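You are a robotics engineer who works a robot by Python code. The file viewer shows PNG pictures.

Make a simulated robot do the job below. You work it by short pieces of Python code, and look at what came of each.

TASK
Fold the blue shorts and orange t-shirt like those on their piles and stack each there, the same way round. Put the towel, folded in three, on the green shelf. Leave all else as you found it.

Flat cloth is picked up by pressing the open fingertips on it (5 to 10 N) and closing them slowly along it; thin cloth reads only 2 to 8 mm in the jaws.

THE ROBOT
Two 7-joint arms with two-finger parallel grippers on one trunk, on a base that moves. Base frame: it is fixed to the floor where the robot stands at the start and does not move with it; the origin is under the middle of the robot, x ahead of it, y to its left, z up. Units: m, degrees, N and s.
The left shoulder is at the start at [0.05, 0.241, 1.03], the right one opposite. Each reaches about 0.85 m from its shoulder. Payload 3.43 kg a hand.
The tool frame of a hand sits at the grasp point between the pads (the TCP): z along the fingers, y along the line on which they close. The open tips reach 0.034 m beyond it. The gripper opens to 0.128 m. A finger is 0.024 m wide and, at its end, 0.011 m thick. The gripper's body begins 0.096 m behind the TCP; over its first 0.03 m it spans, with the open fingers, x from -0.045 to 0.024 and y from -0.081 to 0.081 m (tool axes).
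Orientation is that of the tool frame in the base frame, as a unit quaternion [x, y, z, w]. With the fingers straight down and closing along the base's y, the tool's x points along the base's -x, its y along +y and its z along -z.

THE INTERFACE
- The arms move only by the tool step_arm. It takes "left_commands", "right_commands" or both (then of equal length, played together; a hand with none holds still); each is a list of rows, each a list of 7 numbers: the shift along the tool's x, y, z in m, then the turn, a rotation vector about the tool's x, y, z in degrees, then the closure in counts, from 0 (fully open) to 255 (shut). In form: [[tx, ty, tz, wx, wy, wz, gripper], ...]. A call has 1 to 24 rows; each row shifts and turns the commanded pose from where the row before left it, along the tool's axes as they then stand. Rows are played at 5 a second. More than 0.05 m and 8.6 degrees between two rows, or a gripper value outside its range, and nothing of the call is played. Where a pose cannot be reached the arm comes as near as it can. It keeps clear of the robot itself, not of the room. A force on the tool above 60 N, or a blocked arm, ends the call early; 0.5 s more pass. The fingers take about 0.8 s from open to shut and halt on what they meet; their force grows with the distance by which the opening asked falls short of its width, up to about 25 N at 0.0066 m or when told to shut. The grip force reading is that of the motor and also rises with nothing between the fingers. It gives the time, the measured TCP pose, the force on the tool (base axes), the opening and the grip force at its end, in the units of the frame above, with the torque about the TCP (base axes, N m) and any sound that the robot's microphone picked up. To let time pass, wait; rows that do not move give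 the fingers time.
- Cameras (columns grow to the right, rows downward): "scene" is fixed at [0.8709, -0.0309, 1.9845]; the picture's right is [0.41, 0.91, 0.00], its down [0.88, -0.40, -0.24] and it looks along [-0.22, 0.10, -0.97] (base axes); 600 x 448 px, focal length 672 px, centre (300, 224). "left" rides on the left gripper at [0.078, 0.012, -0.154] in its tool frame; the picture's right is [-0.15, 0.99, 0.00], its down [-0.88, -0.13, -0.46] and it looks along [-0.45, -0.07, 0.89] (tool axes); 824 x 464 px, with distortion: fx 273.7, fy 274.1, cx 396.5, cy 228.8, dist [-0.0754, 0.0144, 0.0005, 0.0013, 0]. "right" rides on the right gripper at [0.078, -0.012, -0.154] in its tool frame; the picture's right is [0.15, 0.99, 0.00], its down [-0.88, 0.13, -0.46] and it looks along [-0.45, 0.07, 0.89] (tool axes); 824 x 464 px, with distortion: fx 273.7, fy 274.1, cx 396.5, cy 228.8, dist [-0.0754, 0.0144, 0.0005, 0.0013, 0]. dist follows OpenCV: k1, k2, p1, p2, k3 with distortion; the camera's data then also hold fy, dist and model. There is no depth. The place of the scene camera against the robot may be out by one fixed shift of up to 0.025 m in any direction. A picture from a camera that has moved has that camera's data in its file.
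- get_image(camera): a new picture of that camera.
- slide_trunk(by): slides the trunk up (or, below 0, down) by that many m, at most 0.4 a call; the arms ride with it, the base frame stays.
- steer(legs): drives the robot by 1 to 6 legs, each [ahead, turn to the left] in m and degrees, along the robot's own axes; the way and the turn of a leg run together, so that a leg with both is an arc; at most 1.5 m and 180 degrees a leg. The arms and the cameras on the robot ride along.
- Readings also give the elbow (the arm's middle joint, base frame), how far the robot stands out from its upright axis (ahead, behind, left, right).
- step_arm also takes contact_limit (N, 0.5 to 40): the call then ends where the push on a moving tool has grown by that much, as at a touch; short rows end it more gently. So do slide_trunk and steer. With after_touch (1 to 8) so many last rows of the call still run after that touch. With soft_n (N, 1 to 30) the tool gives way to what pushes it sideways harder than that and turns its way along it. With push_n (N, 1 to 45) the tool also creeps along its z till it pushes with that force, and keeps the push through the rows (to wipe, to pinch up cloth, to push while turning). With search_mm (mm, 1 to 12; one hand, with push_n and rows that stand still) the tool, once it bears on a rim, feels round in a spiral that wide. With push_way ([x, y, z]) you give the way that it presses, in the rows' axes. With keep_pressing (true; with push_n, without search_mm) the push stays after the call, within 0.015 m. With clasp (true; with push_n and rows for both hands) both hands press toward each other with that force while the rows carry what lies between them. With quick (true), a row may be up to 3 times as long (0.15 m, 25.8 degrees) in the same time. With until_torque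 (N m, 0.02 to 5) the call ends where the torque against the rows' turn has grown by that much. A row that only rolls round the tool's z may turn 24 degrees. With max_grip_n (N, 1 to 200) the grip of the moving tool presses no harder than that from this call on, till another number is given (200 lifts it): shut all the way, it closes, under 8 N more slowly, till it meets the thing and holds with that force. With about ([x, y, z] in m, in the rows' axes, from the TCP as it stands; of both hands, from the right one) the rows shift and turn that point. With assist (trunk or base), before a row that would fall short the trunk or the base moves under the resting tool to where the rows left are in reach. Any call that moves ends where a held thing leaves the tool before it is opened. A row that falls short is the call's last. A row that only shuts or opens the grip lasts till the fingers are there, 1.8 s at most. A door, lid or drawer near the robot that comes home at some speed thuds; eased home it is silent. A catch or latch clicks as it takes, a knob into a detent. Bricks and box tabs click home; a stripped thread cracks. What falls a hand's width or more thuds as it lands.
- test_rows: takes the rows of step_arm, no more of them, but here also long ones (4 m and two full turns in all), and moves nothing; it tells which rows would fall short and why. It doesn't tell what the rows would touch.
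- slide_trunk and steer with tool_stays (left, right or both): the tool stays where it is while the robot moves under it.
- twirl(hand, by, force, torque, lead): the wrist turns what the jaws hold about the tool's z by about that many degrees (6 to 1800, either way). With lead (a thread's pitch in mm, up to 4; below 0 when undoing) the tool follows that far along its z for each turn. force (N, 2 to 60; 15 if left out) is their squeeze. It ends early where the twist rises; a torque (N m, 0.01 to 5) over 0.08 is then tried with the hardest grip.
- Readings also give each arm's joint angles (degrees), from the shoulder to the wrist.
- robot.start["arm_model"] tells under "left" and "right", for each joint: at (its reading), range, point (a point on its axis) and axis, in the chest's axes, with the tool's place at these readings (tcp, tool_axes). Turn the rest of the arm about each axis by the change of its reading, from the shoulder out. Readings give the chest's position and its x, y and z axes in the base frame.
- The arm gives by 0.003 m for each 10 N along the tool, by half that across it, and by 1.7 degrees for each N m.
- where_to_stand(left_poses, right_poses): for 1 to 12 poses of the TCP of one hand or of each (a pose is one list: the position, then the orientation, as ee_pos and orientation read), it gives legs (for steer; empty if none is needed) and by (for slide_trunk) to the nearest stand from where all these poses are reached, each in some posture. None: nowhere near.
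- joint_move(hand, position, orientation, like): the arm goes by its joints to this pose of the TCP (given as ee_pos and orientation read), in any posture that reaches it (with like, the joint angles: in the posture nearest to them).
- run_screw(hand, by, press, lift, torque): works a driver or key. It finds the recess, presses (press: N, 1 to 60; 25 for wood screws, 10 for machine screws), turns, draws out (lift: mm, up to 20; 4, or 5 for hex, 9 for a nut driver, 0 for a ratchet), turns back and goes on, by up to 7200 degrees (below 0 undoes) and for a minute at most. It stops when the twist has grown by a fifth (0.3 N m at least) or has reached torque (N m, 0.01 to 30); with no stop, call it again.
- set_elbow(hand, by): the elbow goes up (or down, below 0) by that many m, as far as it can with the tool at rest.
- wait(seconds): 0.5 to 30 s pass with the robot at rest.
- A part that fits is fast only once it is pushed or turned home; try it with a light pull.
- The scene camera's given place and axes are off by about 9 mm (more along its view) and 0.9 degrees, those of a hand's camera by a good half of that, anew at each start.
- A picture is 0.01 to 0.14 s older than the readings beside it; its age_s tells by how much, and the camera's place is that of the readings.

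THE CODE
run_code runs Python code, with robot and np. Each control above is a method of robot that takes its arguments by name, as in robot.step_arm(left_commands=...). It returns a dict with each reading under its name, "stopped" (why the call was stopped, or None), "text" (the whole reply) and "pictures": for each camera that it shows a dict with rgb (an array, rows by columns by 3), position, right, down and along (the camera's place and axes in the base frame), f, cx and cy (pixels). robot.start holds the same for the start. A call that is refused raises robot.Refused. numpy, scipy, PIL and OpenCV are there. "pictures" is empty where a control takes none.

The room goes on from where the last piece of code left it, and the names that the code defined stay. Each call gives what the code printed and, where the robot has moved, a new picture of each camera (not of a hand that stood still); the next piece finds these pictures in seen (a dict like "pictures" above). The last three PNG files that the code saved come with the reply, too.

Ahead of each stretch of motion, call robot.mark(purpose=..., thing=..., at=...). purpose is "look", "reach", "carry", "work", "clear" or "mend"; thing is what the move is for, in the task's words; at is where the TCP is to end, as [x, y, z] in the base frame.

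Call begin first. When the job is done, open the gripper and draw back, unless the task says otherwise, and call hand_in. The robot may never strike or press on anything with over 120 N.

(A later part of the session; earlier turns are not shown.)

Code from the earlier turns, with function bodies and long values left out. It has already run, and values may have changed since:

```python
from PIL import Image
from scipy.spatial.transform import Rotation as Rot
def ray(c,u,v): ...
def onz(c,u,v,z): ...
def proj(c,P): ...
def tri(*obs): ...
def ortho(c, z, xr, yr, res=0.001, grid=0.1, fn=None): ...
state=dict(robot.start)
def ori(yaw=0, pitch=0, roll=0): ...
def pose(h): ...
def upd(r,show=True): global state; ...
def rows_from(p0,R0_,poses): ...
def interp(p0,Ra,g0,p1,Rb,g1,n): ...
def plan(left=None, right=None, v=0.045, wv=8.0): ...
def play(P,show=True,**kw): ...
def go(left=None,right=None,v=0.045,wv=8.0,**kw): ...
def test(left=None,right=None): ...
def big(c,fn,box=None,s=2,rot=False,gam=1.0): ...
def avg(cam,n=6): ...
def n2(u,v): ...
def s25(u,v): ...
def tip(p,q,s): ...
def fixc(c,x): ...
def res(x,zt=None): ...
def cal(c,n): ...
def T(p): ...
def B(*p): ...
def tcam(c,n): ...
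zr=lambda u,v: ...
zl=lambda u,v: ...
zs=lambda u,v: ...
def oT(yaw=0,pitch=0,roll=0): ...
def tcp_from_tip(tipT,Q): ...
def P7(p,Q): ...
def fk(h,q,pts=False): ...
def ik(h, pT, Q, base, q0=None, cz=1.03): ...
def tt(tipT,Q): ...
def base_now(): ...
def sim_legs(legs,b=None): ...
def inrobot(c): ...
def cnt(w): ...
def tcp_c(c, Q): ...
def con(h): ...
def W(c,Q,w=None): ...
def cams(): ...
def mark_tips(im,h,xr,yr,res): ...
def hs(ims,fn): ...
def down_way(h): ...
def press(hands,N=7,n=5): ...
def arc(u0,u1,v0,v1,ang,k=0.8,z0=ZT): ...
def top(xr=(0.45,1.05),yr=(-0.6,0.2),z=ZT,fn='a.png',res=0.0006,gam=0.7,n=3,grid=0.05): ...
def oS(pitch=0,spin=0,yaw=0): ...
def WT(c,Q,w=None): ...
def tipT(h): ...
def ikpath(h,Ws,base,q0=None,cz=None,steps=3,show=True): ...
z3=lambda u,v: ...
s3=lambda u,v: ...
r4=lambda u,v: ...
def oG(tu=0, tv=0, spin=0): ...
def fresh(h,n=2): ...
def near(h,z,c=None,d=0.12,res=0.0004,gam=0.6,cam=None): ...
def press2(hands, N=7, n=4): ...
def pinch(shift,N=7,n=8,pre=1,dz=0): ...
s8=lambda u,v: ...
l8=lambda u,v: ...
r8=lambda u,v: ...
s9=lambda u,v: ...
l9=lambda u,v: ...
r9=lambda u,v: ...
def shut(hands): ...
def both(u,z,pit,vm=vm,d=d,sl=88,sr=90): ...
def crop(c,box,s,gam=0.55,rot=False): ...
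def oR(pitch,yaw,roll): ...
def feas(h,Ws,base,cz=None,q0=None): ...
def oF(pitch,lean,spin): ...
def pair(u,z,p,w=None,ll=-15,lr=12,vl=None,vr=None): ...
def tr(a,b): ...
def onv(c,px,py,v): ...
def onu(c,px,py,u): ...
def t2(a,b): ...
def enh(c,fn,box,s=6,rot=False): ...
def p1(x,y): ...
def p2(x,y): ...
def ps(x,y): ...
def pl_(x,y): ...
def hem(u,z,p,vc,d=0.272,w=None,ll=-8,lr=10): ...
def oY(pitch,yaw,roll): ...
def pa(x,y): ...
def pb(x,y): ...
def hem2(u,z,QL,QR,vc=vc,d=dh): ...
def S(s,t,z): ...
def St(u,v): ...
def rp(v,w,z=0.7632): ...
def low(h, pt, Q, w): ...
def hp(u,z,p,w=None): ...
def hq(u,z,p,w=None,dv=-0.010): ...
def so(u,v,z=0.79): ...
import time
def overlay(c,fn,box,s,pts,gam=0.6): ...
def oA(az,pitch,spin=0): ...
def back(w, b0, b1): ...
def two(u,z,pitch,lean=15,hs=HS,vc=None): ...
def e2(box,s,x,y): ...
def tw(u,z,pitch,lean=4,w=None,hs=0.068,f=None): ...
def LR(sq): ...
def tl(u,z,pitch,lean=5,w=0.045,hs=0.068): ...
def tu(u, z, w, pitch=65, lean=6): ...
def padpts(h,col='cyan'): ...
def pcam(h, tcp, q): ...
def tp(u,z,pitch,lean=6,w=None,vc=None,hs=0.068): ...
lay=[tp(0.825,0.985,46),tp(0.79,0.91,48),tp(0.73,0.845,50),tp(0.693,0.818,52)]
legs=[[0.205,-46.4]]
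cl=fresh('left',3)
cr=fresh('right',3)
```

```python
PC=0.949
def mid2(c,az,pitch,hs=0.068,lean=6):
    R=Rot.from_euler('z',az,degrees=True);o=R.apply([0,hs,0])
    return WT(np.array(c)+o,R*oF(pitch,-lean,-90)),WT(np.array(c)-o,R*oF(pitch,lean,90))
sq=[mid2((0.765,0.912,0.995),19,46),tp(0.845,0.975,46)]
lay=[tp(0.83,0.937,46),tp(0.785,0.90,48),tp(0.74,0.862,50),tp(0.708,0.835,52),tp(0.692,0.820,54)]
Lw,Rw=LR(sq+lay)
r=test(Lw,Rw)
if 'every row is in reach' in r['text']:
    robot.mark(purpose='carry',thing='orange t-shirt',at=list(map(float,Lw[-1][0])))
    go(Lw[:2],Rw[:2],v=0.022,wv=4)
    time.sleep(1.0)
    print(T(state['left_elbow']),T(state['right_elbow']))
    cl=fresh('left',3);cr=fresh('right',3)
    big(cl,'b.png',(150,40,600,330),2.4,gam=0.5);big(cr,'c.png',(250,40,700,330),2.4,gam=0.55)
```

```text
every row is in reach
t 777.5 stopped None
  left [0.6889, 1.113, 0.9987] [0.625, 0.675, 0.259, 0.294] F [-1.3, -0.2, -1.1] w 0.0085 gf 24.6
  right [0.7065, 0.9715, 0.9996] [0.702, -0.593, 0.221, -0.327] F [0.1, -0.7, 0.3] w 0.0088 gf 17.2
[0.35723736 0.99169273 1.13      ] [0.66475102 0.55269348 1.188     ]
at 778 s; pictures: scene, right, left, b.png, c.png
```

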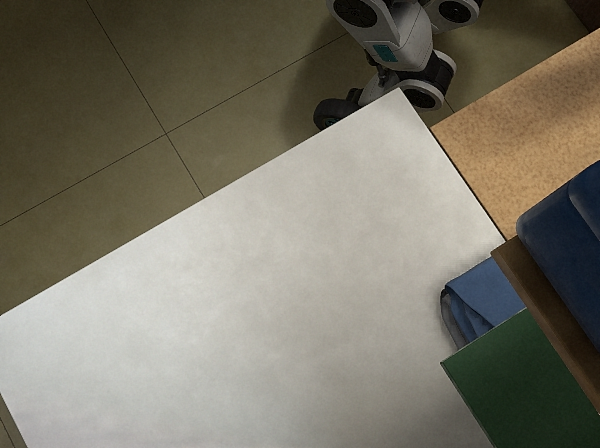

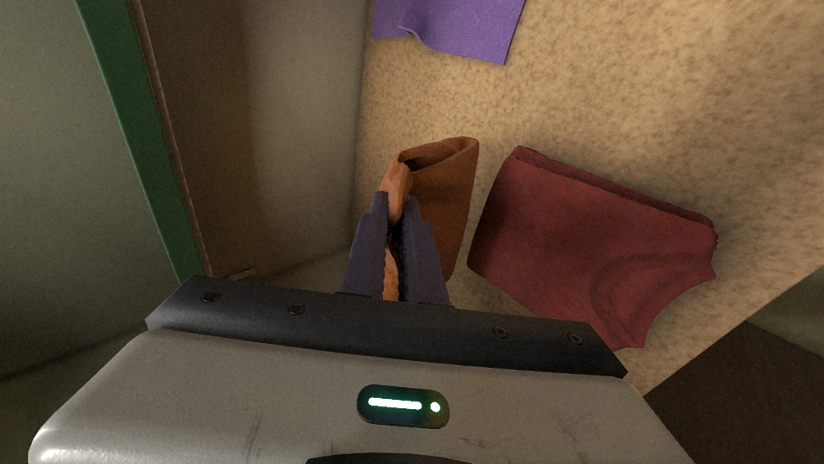

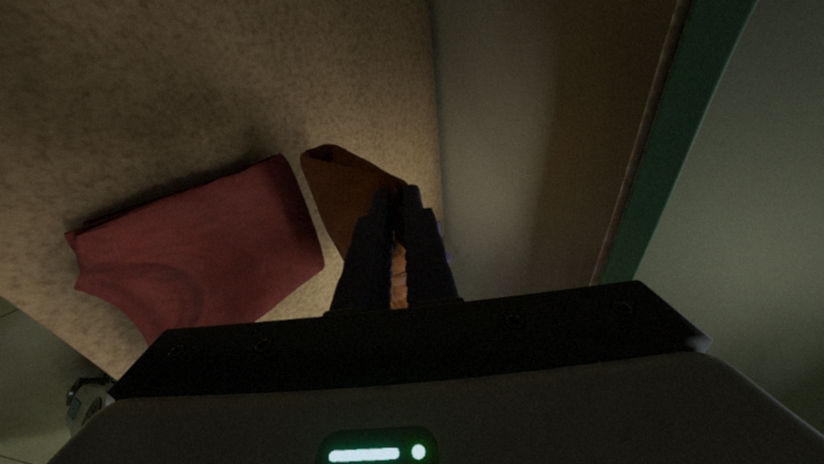

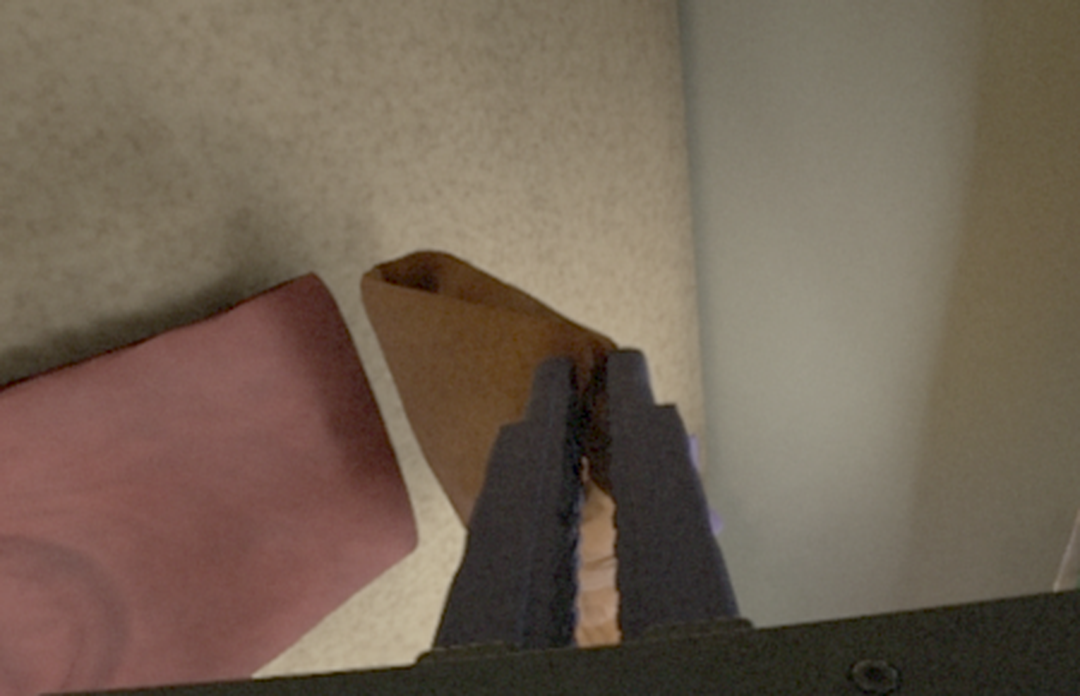

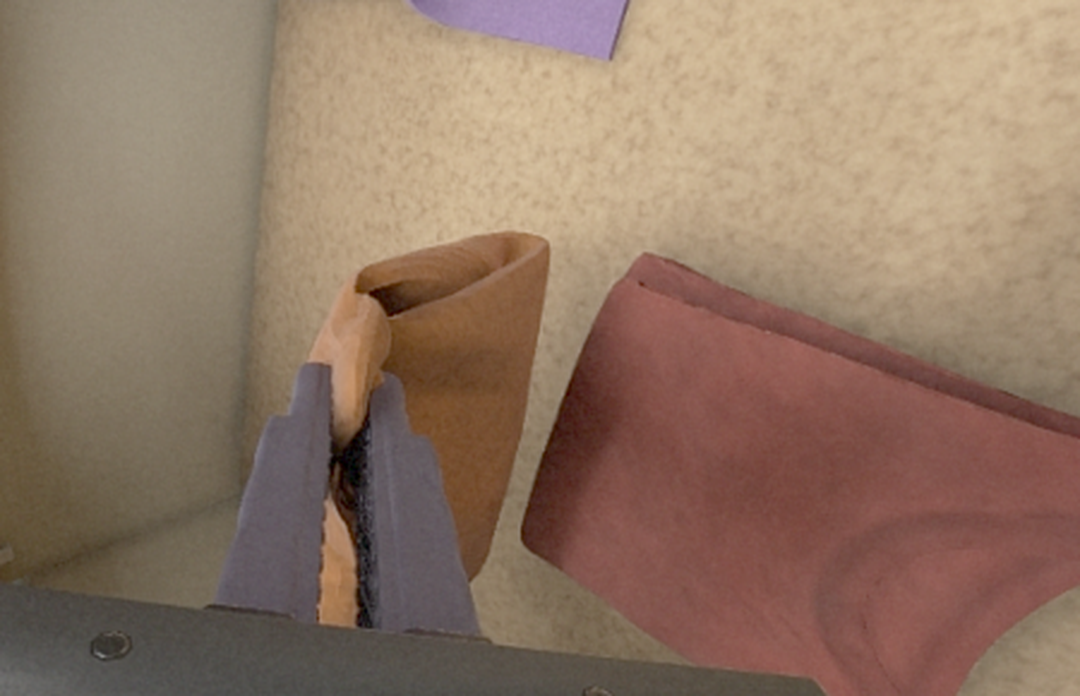

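```python
print('packet L',tri((cl,300.5,155),(cr,447,282)))
print('pile far L',tri((cl,281,154),(cr,468,265)),'far R',tri((cl,324,267.5),(cr,514,157)))
print('pile neck L',tri((cl,75,288),(cr,642,346)))
for z in (0.83,0.84): print(z,onz(cr,478.5,141,z).round(3),onz(cl,300.5,155,z).round(3))
```

```text
packet L (array([0.8457, 1.0383, 0.8353]), [0.0006, 0.0006])
pile far L (array([0.847 , 1.0331, 0.7824]), [0.0005, 0.0005]) far R (array([0.8431, 0.8597, 0.7847]), [0.0036, 0.0036])
pile neck L (array([0.6295, 0.9924, 0.7798]), [0.0008, 0.0008])
0.83 [0.866 0.846 0.83 ] [0.849 1.037 0.83 ]
0.84 [0.86  0.843 0.84 ] [0.844 1.039 0.84 ]
at 778 s; pictures: none, as the robot has not moved
```

```python
PC=0.952
lay=[tp(0.834,0.93,46),tp(0.785,0.89,48),tp(0.74,0.852,50),tp(0.708,0.826,52),tp(0.695,0.812,54)]
Lw,Rw=LR(lay)
r=test(Lw,Rw)
if 'every row is in reach' in r['text']:
    robot.mark(purpose='carry',thing='orange t-shirt',at=list(map(float,Lw[-1][0])))
    go(Lw[:3],Rw[:3],v=0.016,wv=4)
    print(T(state['left_elbow']),T(state['right_elbow']))
    if T(state['left_elbow'])[1]<1.11:
        go(Lw[3:],Rw[3:],v=0.012,wv=4)
        print(T(state['left_elbow']),T(state['right_elbow']))
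    cl=fresh('left',3);cr=fresh('right',3)
    big(cl,'b.png',(230,40,600,330),3,gam=0.5);big(cr,'c.png',(230,40,600,330),3,gam=0.55)
```

```text
every row is in reach
t 781.3 stopped None
  left [0.5833, 1.1038, 0.873] [0.616, 0.663, 0.284, 0.315] F [-1.3, 0.6, -1.3] w 0.0085 gf 25.3
  right [0.6015, 0.961, 0.874] [0.693, -0.584, 0.246, -0.344] F [-0.6, -3.3, -0.3] w 0.0088 gf 16.4
[0.23767867 1.06792081 1.067     ] [0.64062702 0.59396129 1.125     ]
t 783.0 stopped None
  left [0.5378, 1.0971, 0.8323] [0.606, 0.651, 0.311, 0.336] F [0.4, 0.0, 0.0] w 0.0085 gf 25.1
  right [0.5544, 0.9555, 0.8325] [0.682, -0.569, 0.267, -0.373] F [-0.2, -1.4, 2.5] w 0.0088 gf 16.8
[0.18743085 1.07714886 1.043     ] [0.61441947 0.61835727 1.093     ]
at 784 s; pictures: scene, right, left, b.png, c.png
```

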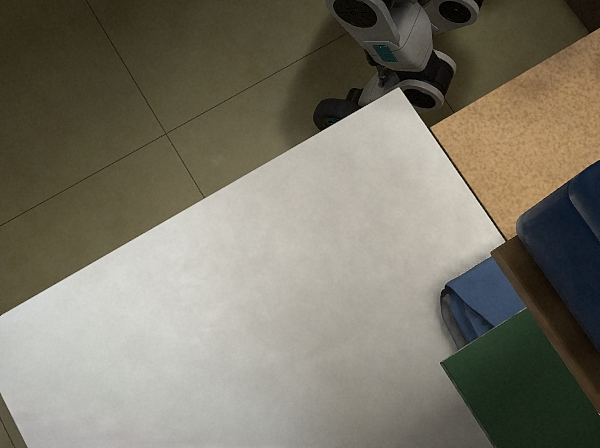

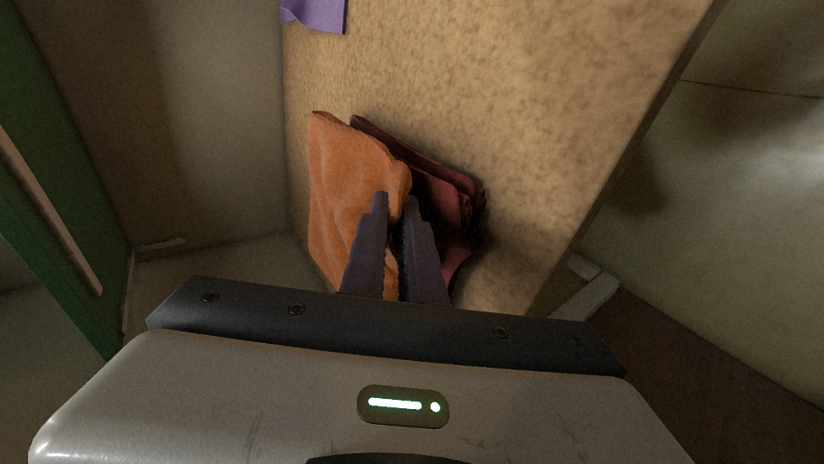

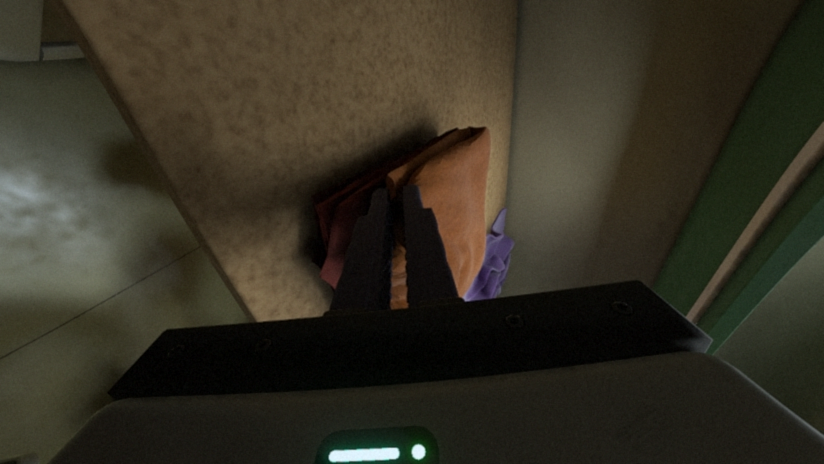

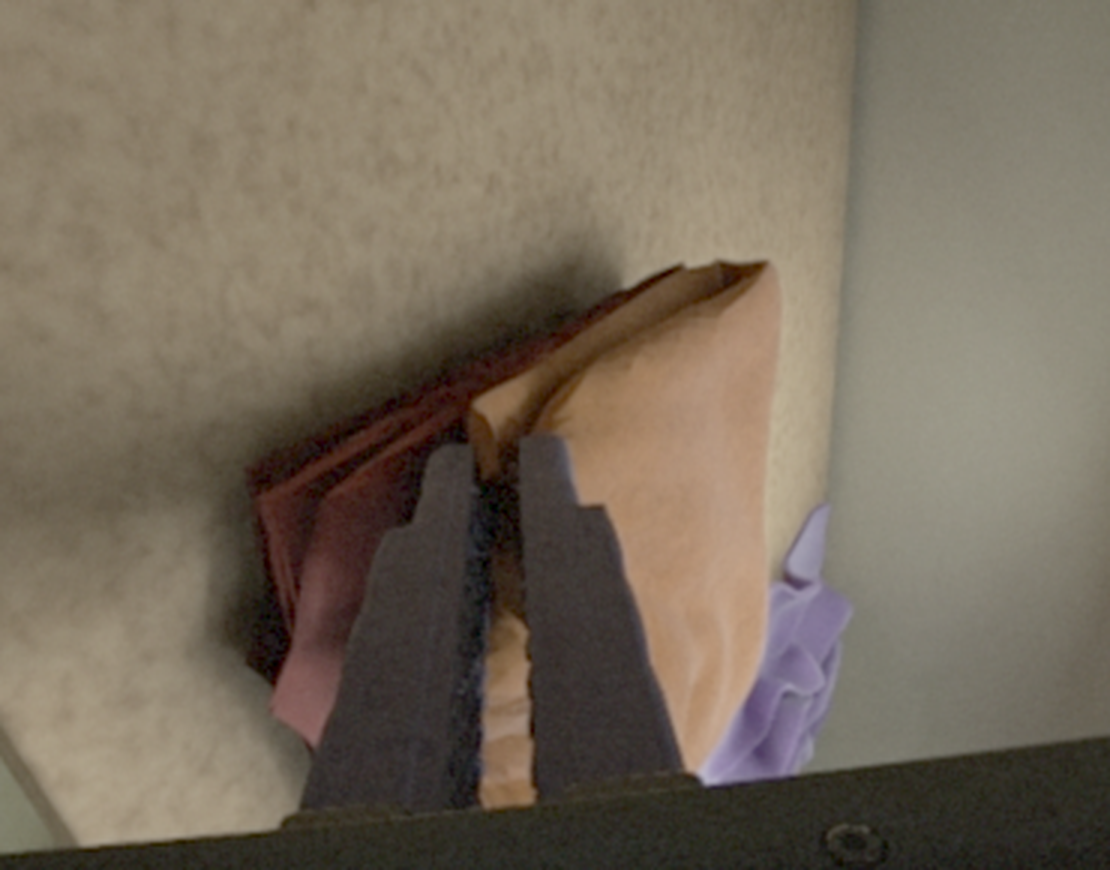

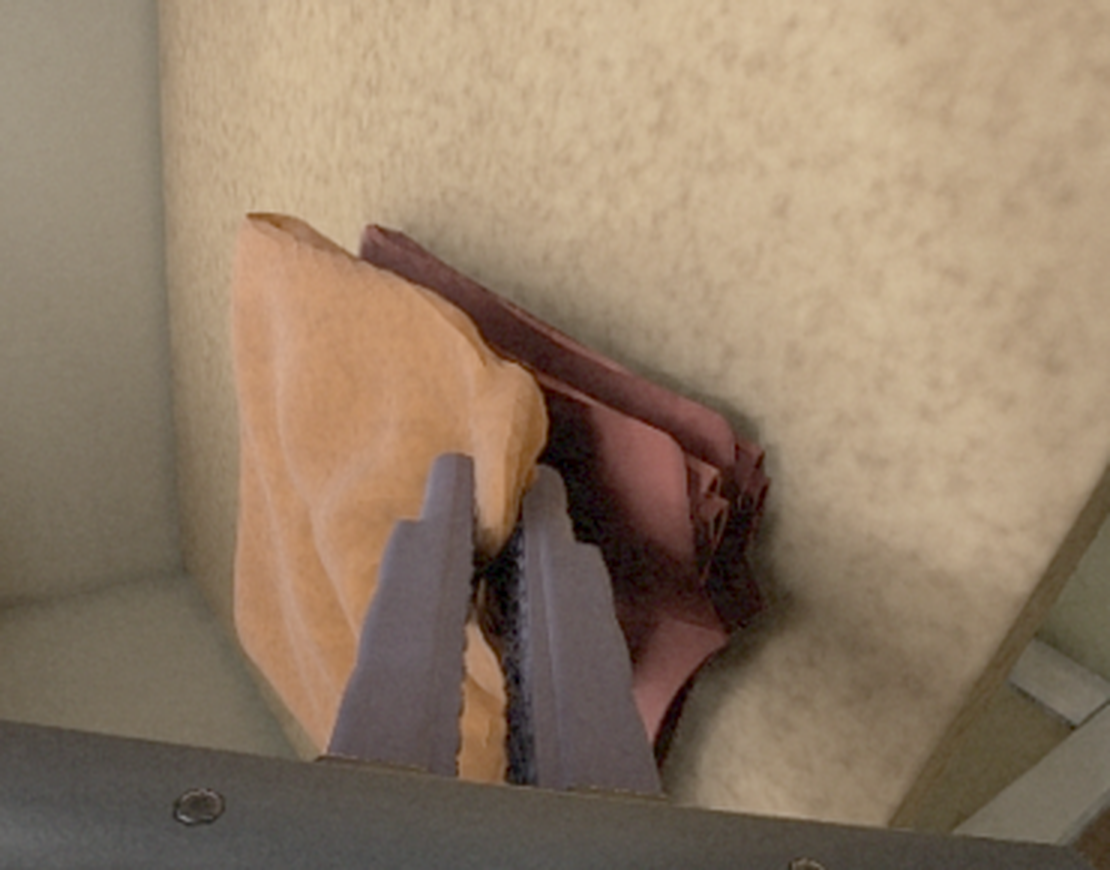

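```python
print('crease L',tri((cl,487,128),(cr,309,253)),'crease R',tri((cl,464,297),(cr,313,111.5)))
for z in (0.80,0.81): print(z,onz(cl,487,128,z).round(3),onz(cr,313,111.5,z).round(3))
print('red far L top',onz(cl,457,128,0.785).round(3),'red far R',onz(cr,353,115,0.775).round(3))
print('red neck', onz(cl,321,276,0.78).round(3),onz(cr,472,254,0.778).round(3))
print(tipT('left'),tipT('right'))
```

```text
crease L (array([0.8449, 1.0356, 0.8226]), [0.0004, 0.0004]) crease R (array([0.7917, 0.8356, 0.827 ]), [0.0086, 0.0086])
0.8 [0.909 1.018 0.8  ] [0.889 0.855 0.8  ]
0.81 [0.88  1.026 0.81 ] [0.862 0.85  0.81 ]
red far L top [0.852 1.033 0.785] red far R [0.833 0.846 0.775]
red neck [0.634 0.989 0.78 ] [0.633 0.895 0.778]
[0.6957 1.0194 0.8125] [0.6948 0.884  0.8128]
at 784 s; pictures: none, as the robot has not moved
```

```python
def tlp(u,z,pitch,lean=6,w=0.045,hs=0.068):
    return low('left',(u,PC+hs,z),oF(pitch,-lean,-90),w),low('right',(u,PC-hs,z),oF(pitch,lean,90),w)
sq=[tlp(0.691,0.808,54,6,0.04),tlp(0.665,0.806,50,6,0.045),tlp(0.635,0.806,44,6,0.045),tlp(0.61,0.812,38,6,0.045),tlp(0.61,0.87,25,6,0.045)]
Lw,Rw=LR(sq)
r=test(Lw,Rw)
ikpath('left',Lw,base_now());ikpath('right',Rw,base_now())
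```

```text
every row is in reach
left [0.675 1.024 0.844] [ 70.  44. -88.  88.  71. -24. -79.] 0.0 0.0 [0.19 1.08 1.05] [0.49 1.05 0.98]
left [0.654 1.024 0.845] [ 72.  47. -88.  92.  72. -29. -79.] 0.0 0.0 [0.18 1.08 1.06] [0.47 1.05 1.  ]
left [0.628 1.024 0.846] [ 74.  49. -89.  95.  75. -36. -79.] 0.0 0.0 [0.17 1.09 1.07] [0.46 1.05 1.01]
left [0.607 1.024 0.852] [ 77.  50. -89.  97.  79. -44. -79.] 0.0 0.0 [0.17 1.09 1.08] [0.46 1.05 1.04]
left [0.616 1.024 0.91 ] [ 88.  41. -87.  87.  90. -65. -81.] 0.0 0.0 [0.22 1.08 1.12] [0.52 1.05 1.12]
right [0.675 0.88  0.844] [  87.   -7. -114.   81.   44.  -96.   39.] 0.0 0.0 [0.62 0.62 1.1 ] [0.49 0.86 0.98]
right [0.654 0.88  0.845] [  87.   -7. -111.   82.   47.  -96.   39.] 0.0 0.0 [0.62 0.62 1.1 ] [0.47 0.86 1.  ]
right [0.628 0.88  0.846] [  87.   -7. -108.   84.   51.  -96.   39.] 0.0 0.0 [0.62 0.62 1.1 ] [0.46 0.86 1.01]
right [0.607 0.88  0.852] [  87.   -6. -103.   86.   55.  -96.   38.] 0.0 0.0 [0.63 0.61 1.11] [0.46 0.86 1.04]
right [0.616 0.88  0.91 ] [ 91.   1. -92.  85.  66. -95.  28.] 0.0 0.0 [0.65 0.59 1.13] [0.52 0.86 1.12]
at 788 s; pictures: scene
```

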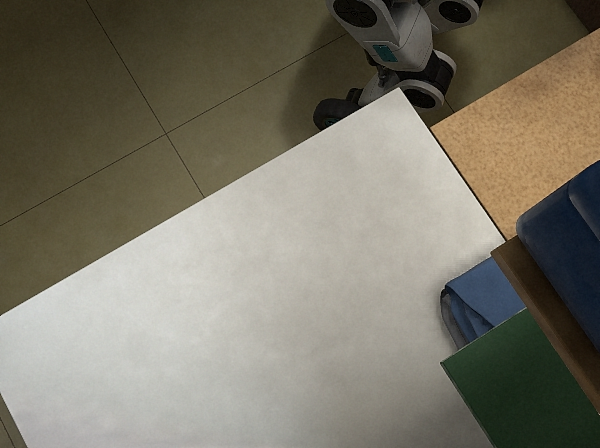

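```python
robot.mark(purpose='clear',thing='orange t-shirt',at=list(map(float,Lw[-1][0])))
go(Lw,Rw,v=[0.004,0.01,0.012,0.015,0.025],wv=5)
print(T(state['left_elbow']))
cl=fresh('left',4);cr=fresh('right',4)
big(cl,'b.png',(330,60,640,330),3.3,gam=0.45);big(cr,'c.png',(160,60,470,330),3.3,gam=0.55)
```

```text
t 791.9 stopped None
  left [0.4857, 1.0915, 0.9096] [0.654, 0.723, 0.129, 0.182] F [-0.3, -0.1, -1.6] w 0.0462 gf 0.1
  right [0.5039, 0.949, 0.9087] [0.738, -0.639, 0.101, -0.194] F [-0.1, -1.5, -1.5] w 0.0452 gf 0.1
[0.21719271 1.08153425 1.123     ]
at 792 s; pictures: scene, right, left, b.png, c.png
```

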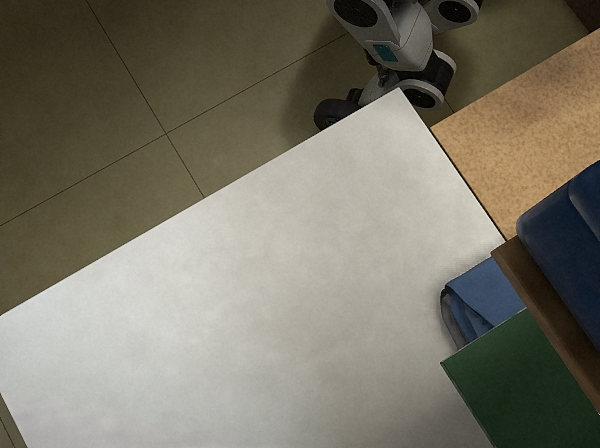

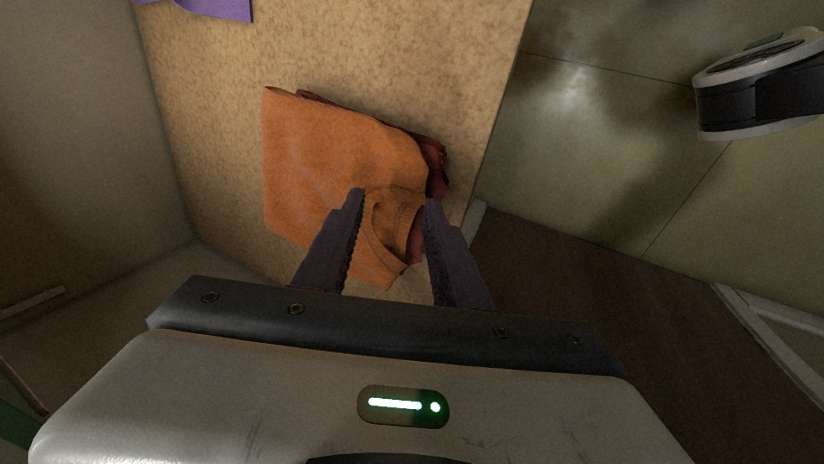

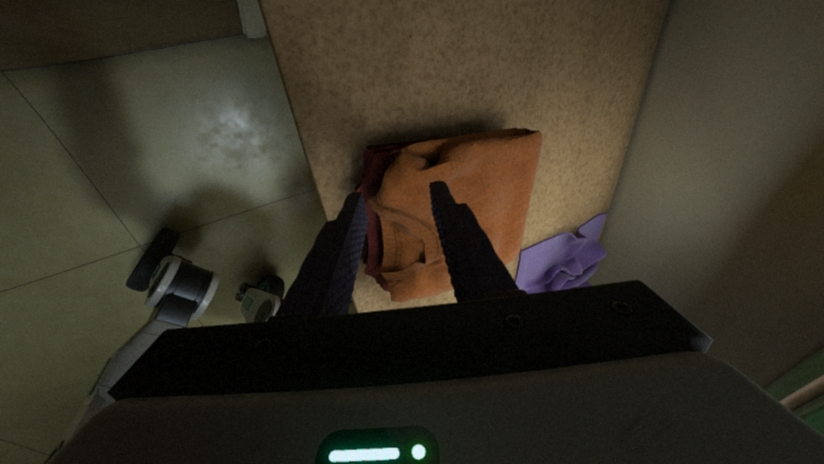

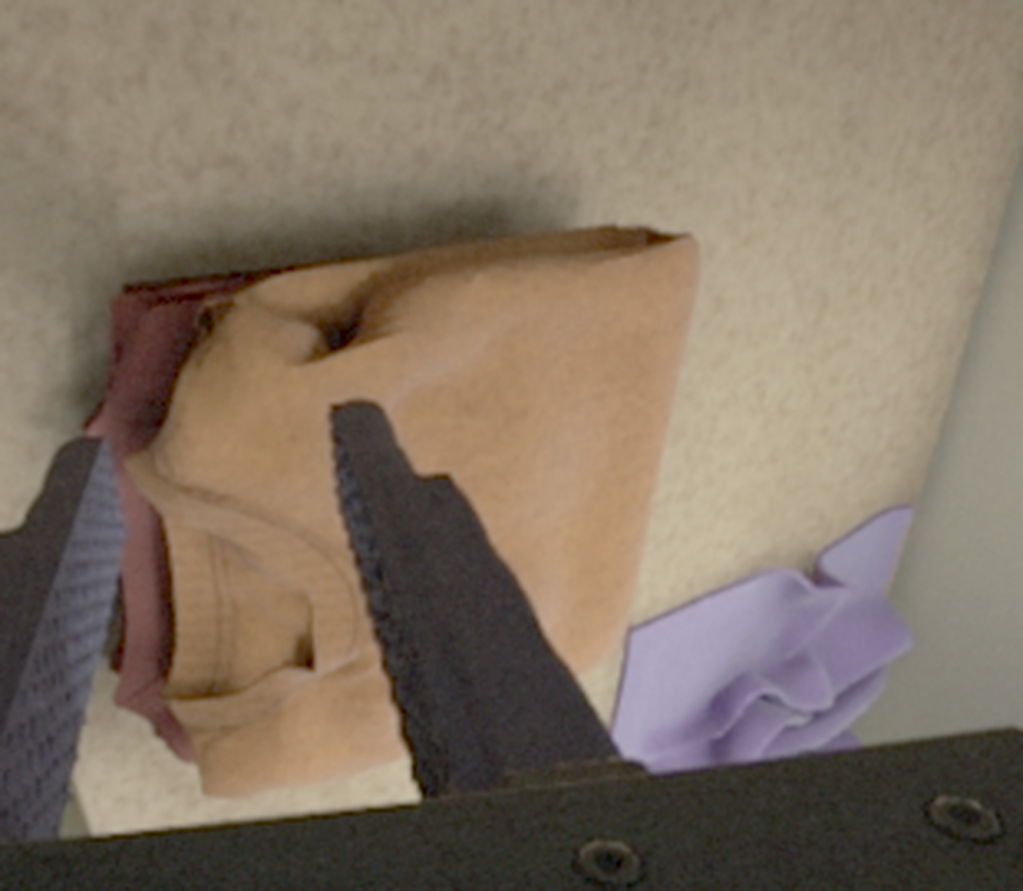

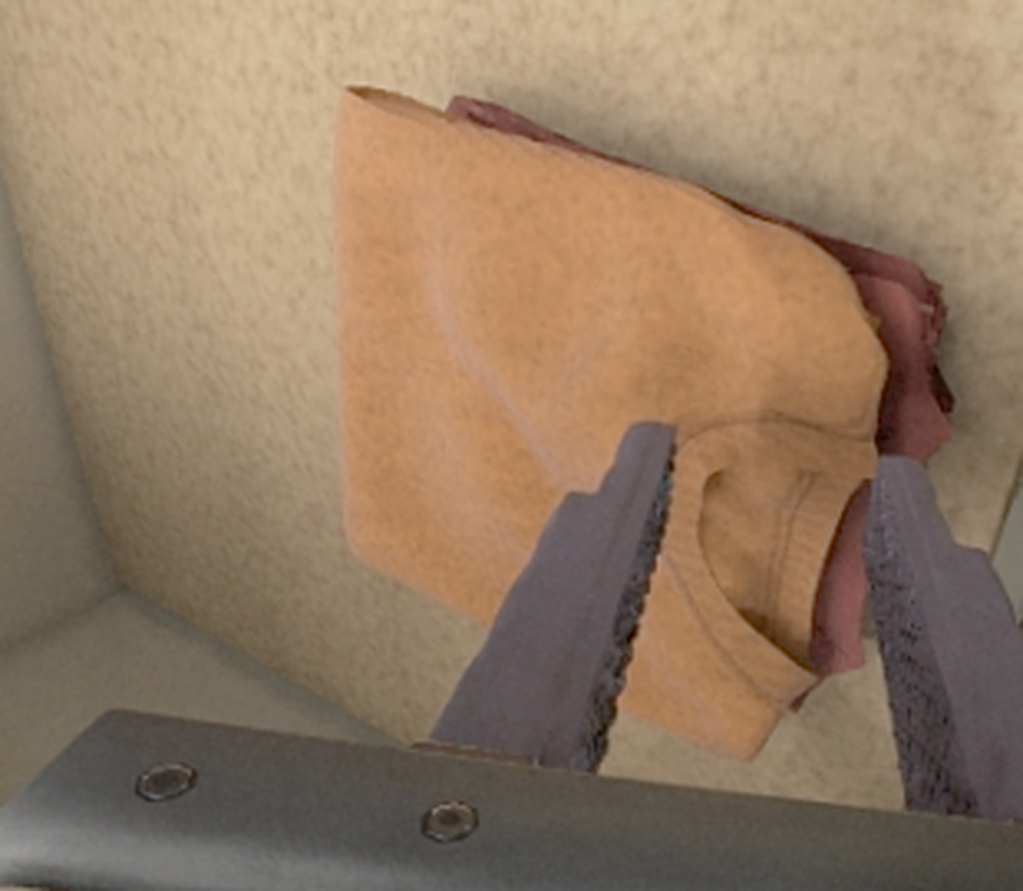

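```python
print('crease L',tri((cl,540.5,132),(cr,266,227)),'crease R',tri((cl,513,261),(cr,264.5,87)))
print('neck L',tri((cl,368,199),(cr,407.5,266)),'neck R',tri((cl,380,272),(cr,426,196)))
print('shoulder L',tri((cl,403,149),(cr,387,290)),'shoulder R',tri((cl,392,301),(cr,418,142)))
print('red neck L',tri((cl,355,190),(cr,421,261)),'red neck R',tri((cl,365,273),(cr,448,190)))
print('towel',tri((cl,520.5,251),(cr,251,23)),tri((cl,606,213),(cr,137,5)))
```

```text
crease L (array([0.8401, 1.0169, 0.8201]), [0.0006, 0.0006]) crease R (array([0.8216, 0.8293, 0.817 ]), [0.0003, 0.0003])
neck L (array([0.6272, 0.9956, 0.8002]), [0.0009, 0.0009]) neck R (array([0.6232, 0.8998, 0.8001]), [0.0003, 0.0003])
shoulder L (array([0.6544, 1.0398, 0.8136]), [0.0119, 0.0119]) shoulder R (array([0.6348, 0.8478, 0.8045]), [0.0063, 0.0063])
red neck L (array([0.6196, 0.9992, 0.7771]), [0.0029, 0.0029]) red neck R (array([0.6073, 0.8933, 0.7833]), [0.001, 0.001])
towel (array([0.9082, 0.7683, 0.756 ]), [0.0009, 0.0009]) (array([1.1604, 0.7604, 0.7622]), [0.003, 0.003])
at 792 s; pictures: none, as the robot has not moved
```

```python
print(cl['position'],cr['position'])
for c,fn in((cl,'a.png'),(cr,'b.png')):
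    im=ortho(c,0.815,(0.56,0.94),(0.78,1.12),res=0.0004,grid=0.05);Image.fromarray((255*(im/255.)**0.5).astype(np.uint8)).save(fn)
print('red far R',onz(cr,297,92,0.775).round(3),'red near R bottom',onz(cr,445,148,0.765).round(3),'red near L',onz(cl,367,147,0.768).round(3))
print('table edge',onz(cr,520,40,0.762).round(3),onz(cr,480,160,0.762).round(3),onz(cl,270,40,0.762).round(3),onz(cl,320,195,0.762).round(3))
```

```text
[0.56339272 1.11500144 1.04103043] [0.55864609 0.78231845 1.04894105]
red far R [0.814 0.835 0.775] red near R bottom [0.624 0.857 0.765] red near L [0.648 1.037 0.768]
table edge [0.584 0.753 0.762] [0.586 0.86  0.762] [0.586 1.142 0.762] [0.588 1.    0.762]
at 792 s; pictures: a.png, b.png
```

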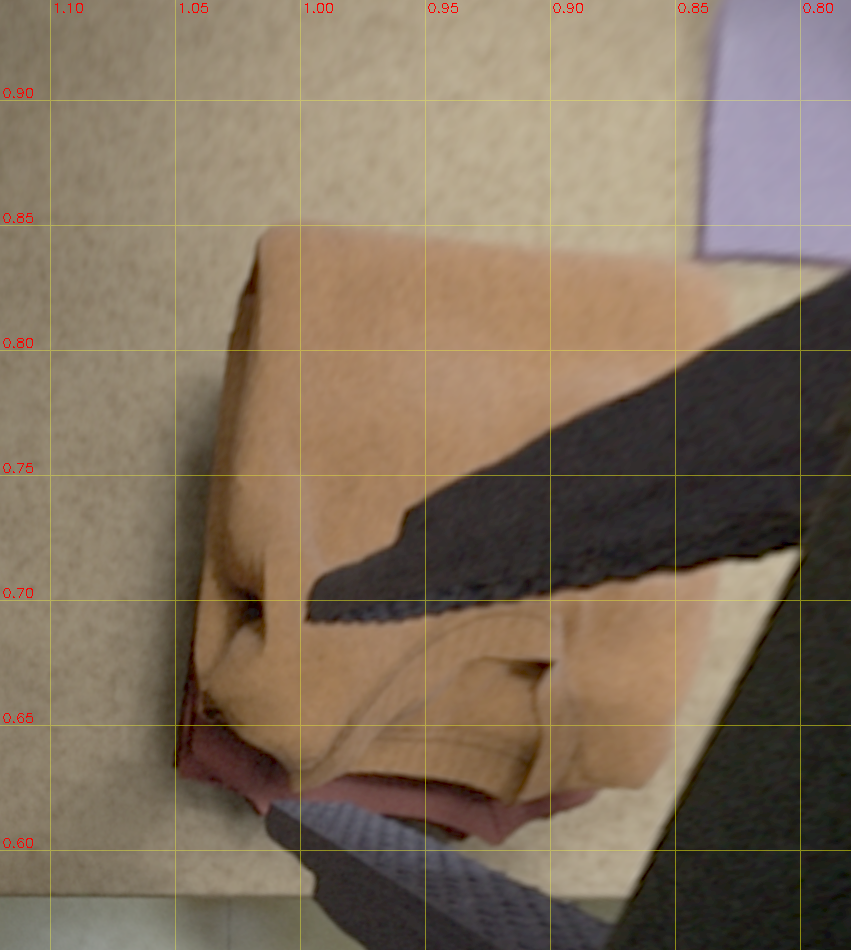

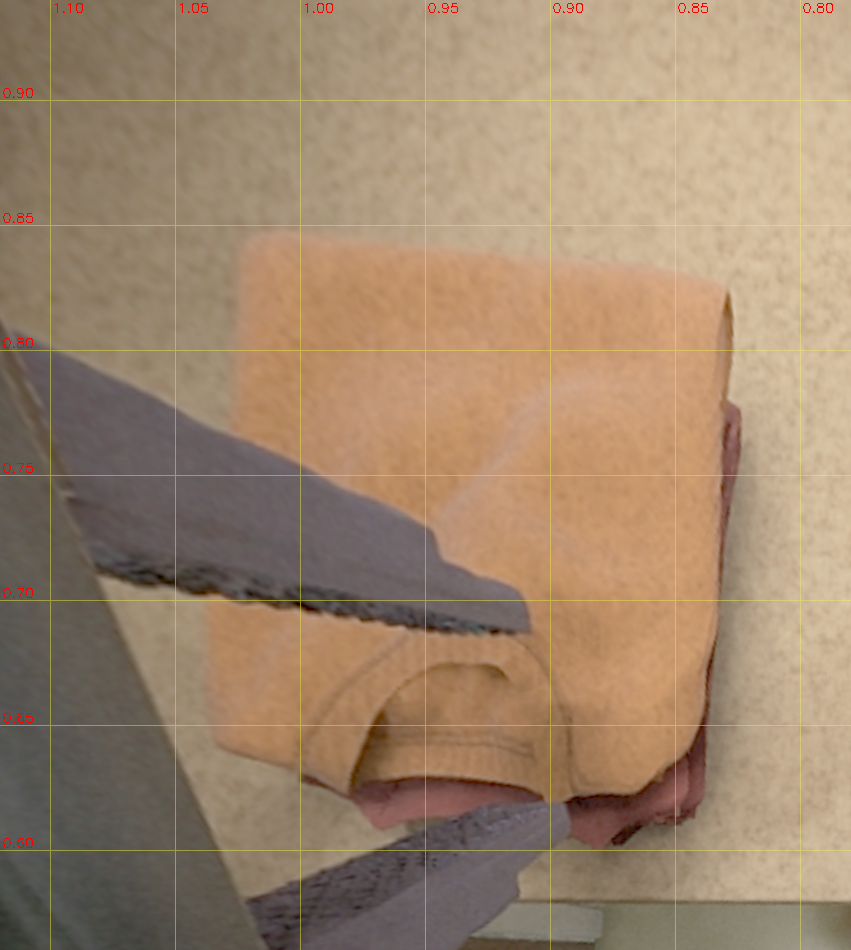

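```python
robot.mark(purpose='reach',thing='towel',at=list(map(float,B(0.92,0.765,0.80))))
upd(robot.steer(legs=[[0.02,-35.5]]));print(base_now(),tipT('left'),tipT('right'))
Lw=[WT((0.86,0.74,0.90),oF(35,0,-10),0.05)];Rw=[WT((0.86,0.52,0.90),oF(35,0,10),0.05)]
r=test(Lw,Rw)
if 'every row is in reach' in r['text']:
    go(Lw,Rw,v=0.03)
cl=fresh('left',4);cr=fresh('right',4)
for c,fn in((cl,'a.png'),(cr,'b.png')):
    im=ortho(c,0.765,(0.82,1.2),(0.38,0.86),res=0.00045,grid=0.05);Image.fromarray((255*(im/255.)**0.6).astype(np.uint8)).save(fn)
```

```text
t 794.2 stopped None
  left [0.7393, 0.8081, 0.91] [0.845, 0.486, 0.067, 0.213] F [-0.8, 1.1, -1.0] w 0.0462 gf 0.1
  right [0.6707, 0.6822, 0.9085] [-0.504, 0.835, -0.156, 0.154] F [-2.2, -0.7, 0.0] w 0.0452 gf 0.0
(np.float64(0.247), np.float64(0.563), -0.7) [0.8423 0.7001 0.8794] [0.7628 0.5896 0.8778]
every row is in reach
t 798.5 stopped None
  left [0.7435, 0.8372, 0.9278] [0.027, 0.953, 0.044, 0.298] F [-0.5, -0.3, -1.4] w 0.049 gf 0.0
  right [0.7706, 0.6192, 0.9281] [-0.144, 0.943, -0.009, 0.301] F [-1.9, 0.4, 0.5] w 0.0513 gf 0.1
at 799 s; pictures: scene, right, left, a.png, b.png
```

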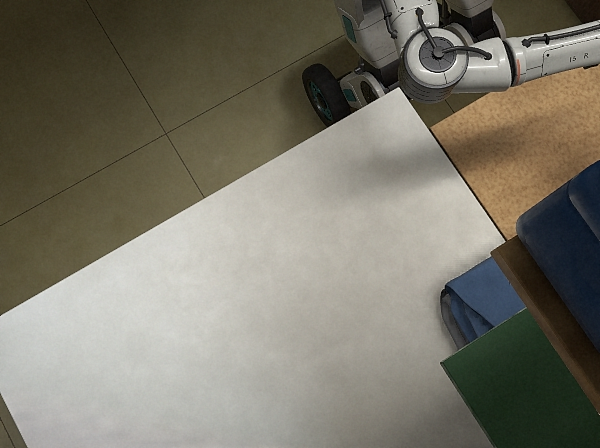

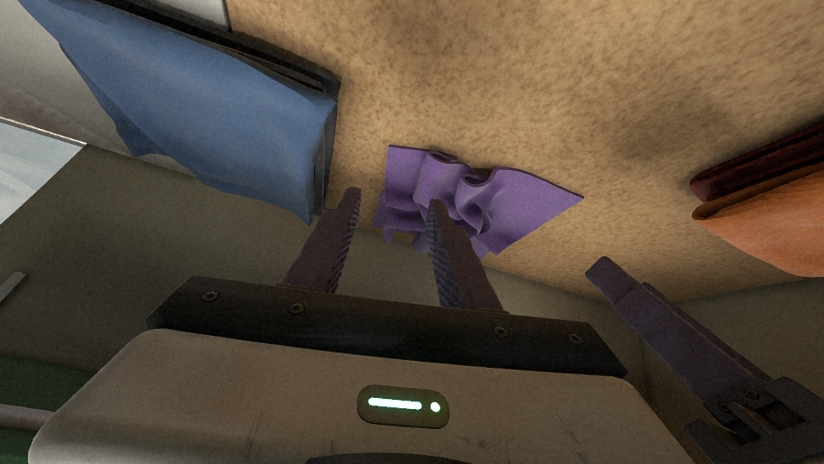

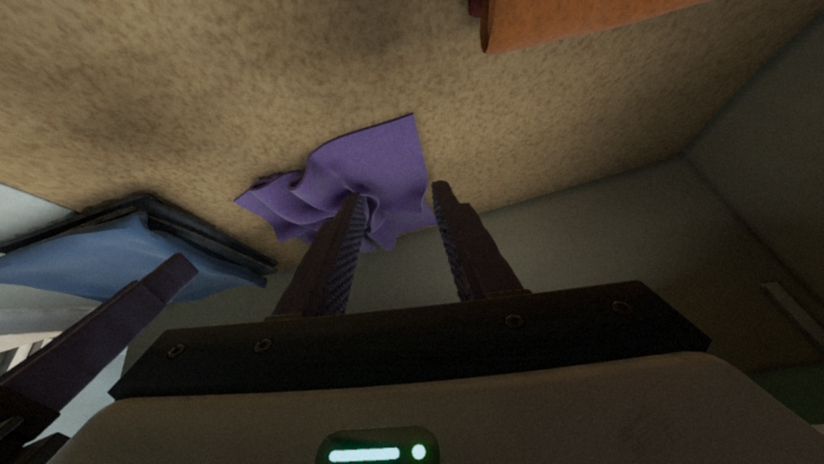

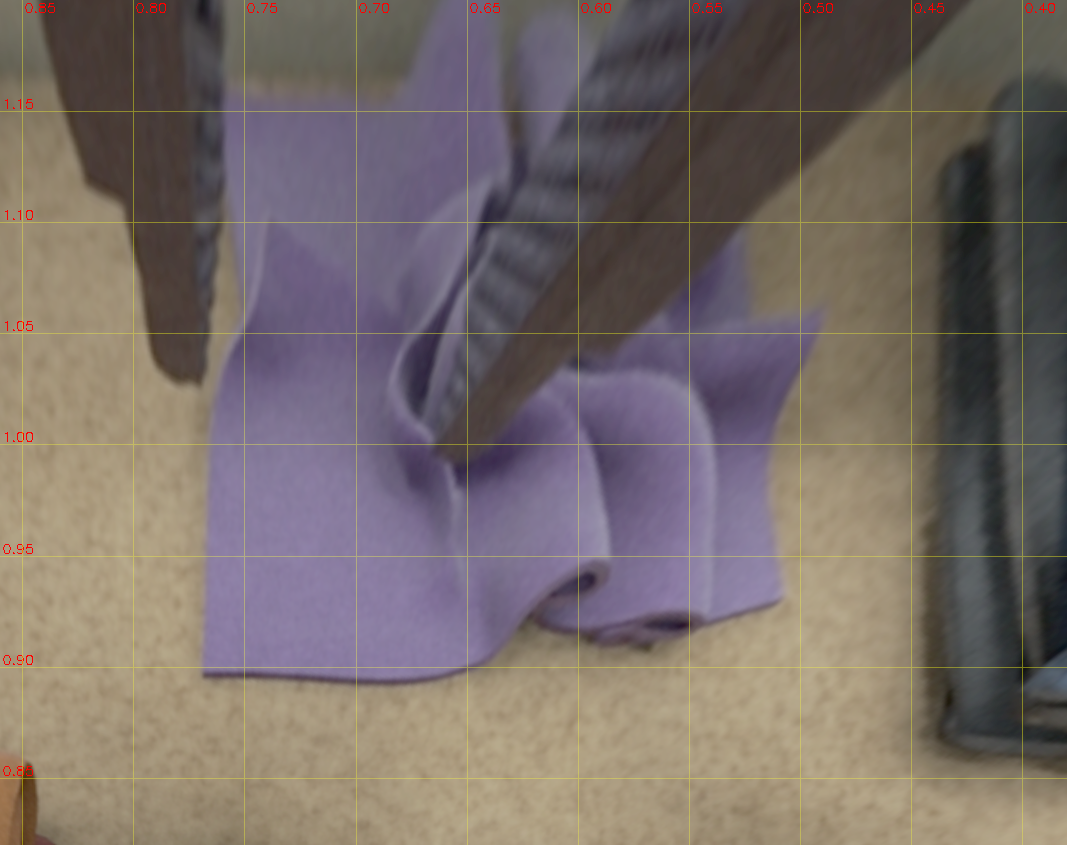

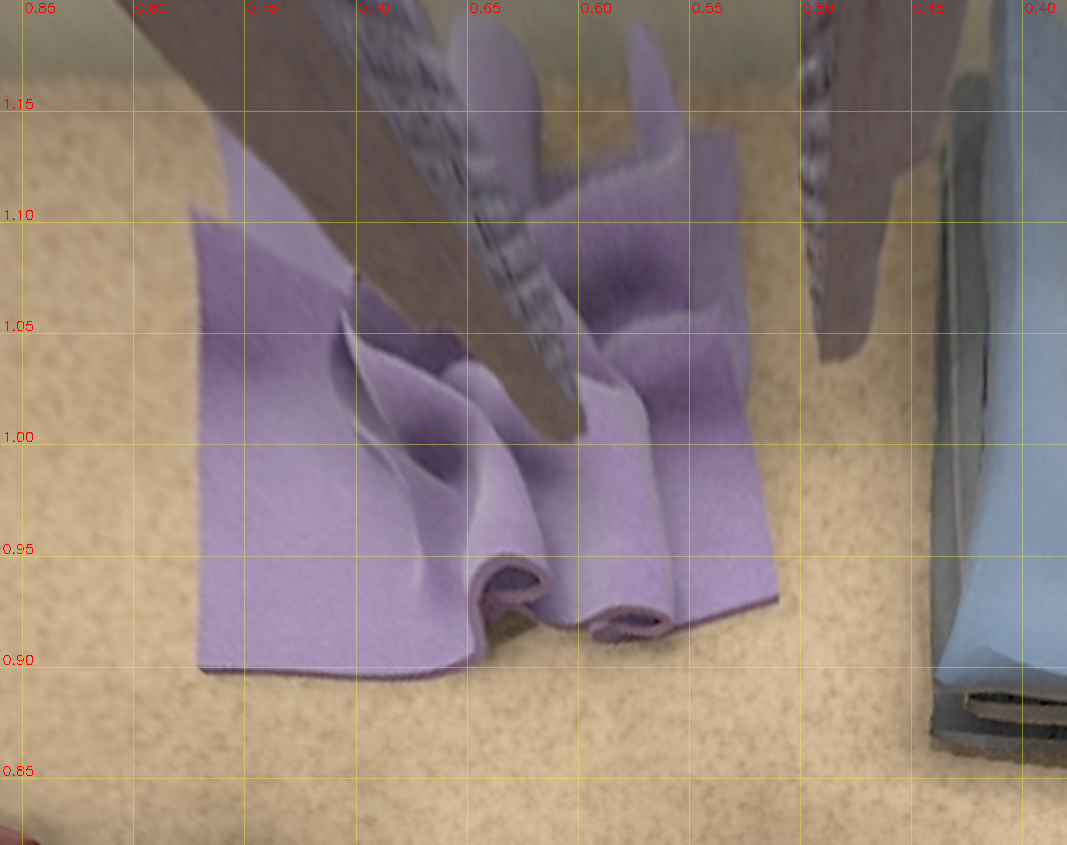

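```python
print('C1',tri((cl,412.5,113.5),(cr,583,197)),'C4',tri((cl,234,200),(cr,389.5,145)))
b0=base_now();legs=[[0.085,13]];b1=sim_legs(legs);print(b0,b1)
Qr=oF(20,0,0)
Rw=[W((0.90,0.755,0.83),oF(27,0,0),0.05),W((0.912,0.762,0.771),Qr,0.05)]
Lw=[WT((0.85,0.94,0.91),oF(32,-8,-40),0.05),WT((0.85,0.955,0.91),oF(32,-10,-50),0.05)]
ikpath('right',Rw,b1);ikpath('left',Lw,b1)
Rd=[W((0.80,0.715,0.775),oA(12,20)),W((0.64,0.65,0.775),oA(30,15))]
ikpath('right',Rw[-1:]+Rd,b1)
r=test([back(w,b0,b1) for w in Lw+Lw[-1:]*2],[back(w,b0,b1) for w in Rw+Rd])
```

```text
C1 (array([0.8979, 0.7687, 0.765 ]), [0.0004, 0.0004]) C4 (array([0.9298, 0.5107, 0.7646]), [0.0006, 0.0006])
(np.float64(0.247), np.float64(0.563), -0.7) [ 0.331  0.572 12.3  ]
right [0.895 0.755 0.866] [ 80.  -6. -85.  61.  51. -86.  80.] 0.0 0.0 [0.71 0.46 1.08] [0.79 0.76 1.08]
right [0.912 0.762 0.807] [ 75. -13. -84.  41.  54. -78.  69.] 0.0 0.0 [0.69 0.5  1.06] [0.83 0.76 1.03]
left [0.832 0.945 0.939] [ 82.  60. -79. 103.  78. -63. -11.] 0.0 0.0 [0.44 1.11 1.11] [0.71 0.98 1.14]
left [0.832 0.961 0.938] [ 82.  62. -79. 100.  83. -61. -27.] 0.0 0.0 [0.43 1.11 1.11] [0.71 1.   1.14]
right [0.912 0.762 0.807] [ 75. -13. -84.  41.  55. -78.  69.] 0.0 0.0 [0.69 0.5  1.06] [0.83 0.76 1.03]
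right [0.8   0.715 0.811] [ 72.   6. -87.  88.  52. -88.  82.] 0.0 0.0 [0.72 0.4  1.04] [0.72 0.7  1.03]
right [0.642 0.651 0.811] [ 69.  14. -92. 122.  54. -95.  88.] 0.0 0.0 [0.72 0.35 1.02] [0.59 0.62 1.04]
every row is in reach
at 799 s; pictures: scene
```

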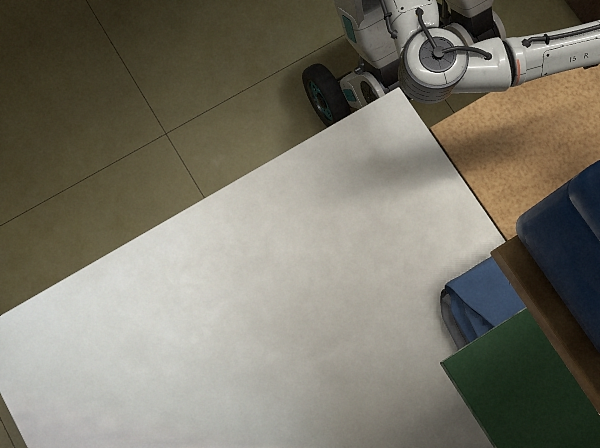

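```python
robot.mark(purpose='reach',thing='towel',at=list(map(float,Rw[-1][0])))
upd(robot.steer(legs=legs));print(base_now(),tipT('left'),tipT('right'),T(state['left_elbow']))
Rw=[W((0.90,0.75,0.83),oF(27,0,0),0.05),W((0.906,0.765,0.770),oF(20,0,0),0.05)]
Lw=[WT((0.88,0.915,0.90),oF(35,0,-45),0.05),WT((0.88,0.925,0.90),oF(35,0,-60),0.05)]
r=test(Lw,Rw)
if 'every row is in reach' in r['text']:
    go(Lw,Rw,v=[0.03,0.018])
    print(T(state['left_elbow']),con('right'))
    cr=fresh('right',2);big(cr,'b.png',(200,60,600,330),2.5,gam=0.55)
```

```text
t 800.0 stopped None
  left [0.7517, 0.9817, 0.928] [-0.084, 0.95, 0.079, 0.29] F [-0.1, 0.3, -2.3] w 0.049 gf 0.1
  right [0.8276, 0.7757, 0.9282] [-0.253, 0.919, 0.026, 0.3] F [-0.7, -2.2, 0.5] w 0.0513 gf 0.1
(np.float64(0.328), np.float64(0.574), 12.6) [0.8853 0.8866 0.9001] [0.9354 0.6729 0.9004] [0.51875432 1.05940736 1.107     ]
every row is in reach
t 802.5 stopped None
  left [0.741, 1.0243, 0.9278] [0.426, 0.854, 0.164, 0.25] F [-0.3, 0.0, -1.8] w 0.049 gf 0.0
  right [0.805, 0.871, 0.8061] [-0.06, 0.983, 0.01, 0.175] F [-1.9, -1.1, 0.9] w 0.0513 gf 0.2
[0.47430282 1.09109433 1.1259    ] [0.9062 0.7657 0.77  ]
at 802 s; pictures: scene, right, left, b.png
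```

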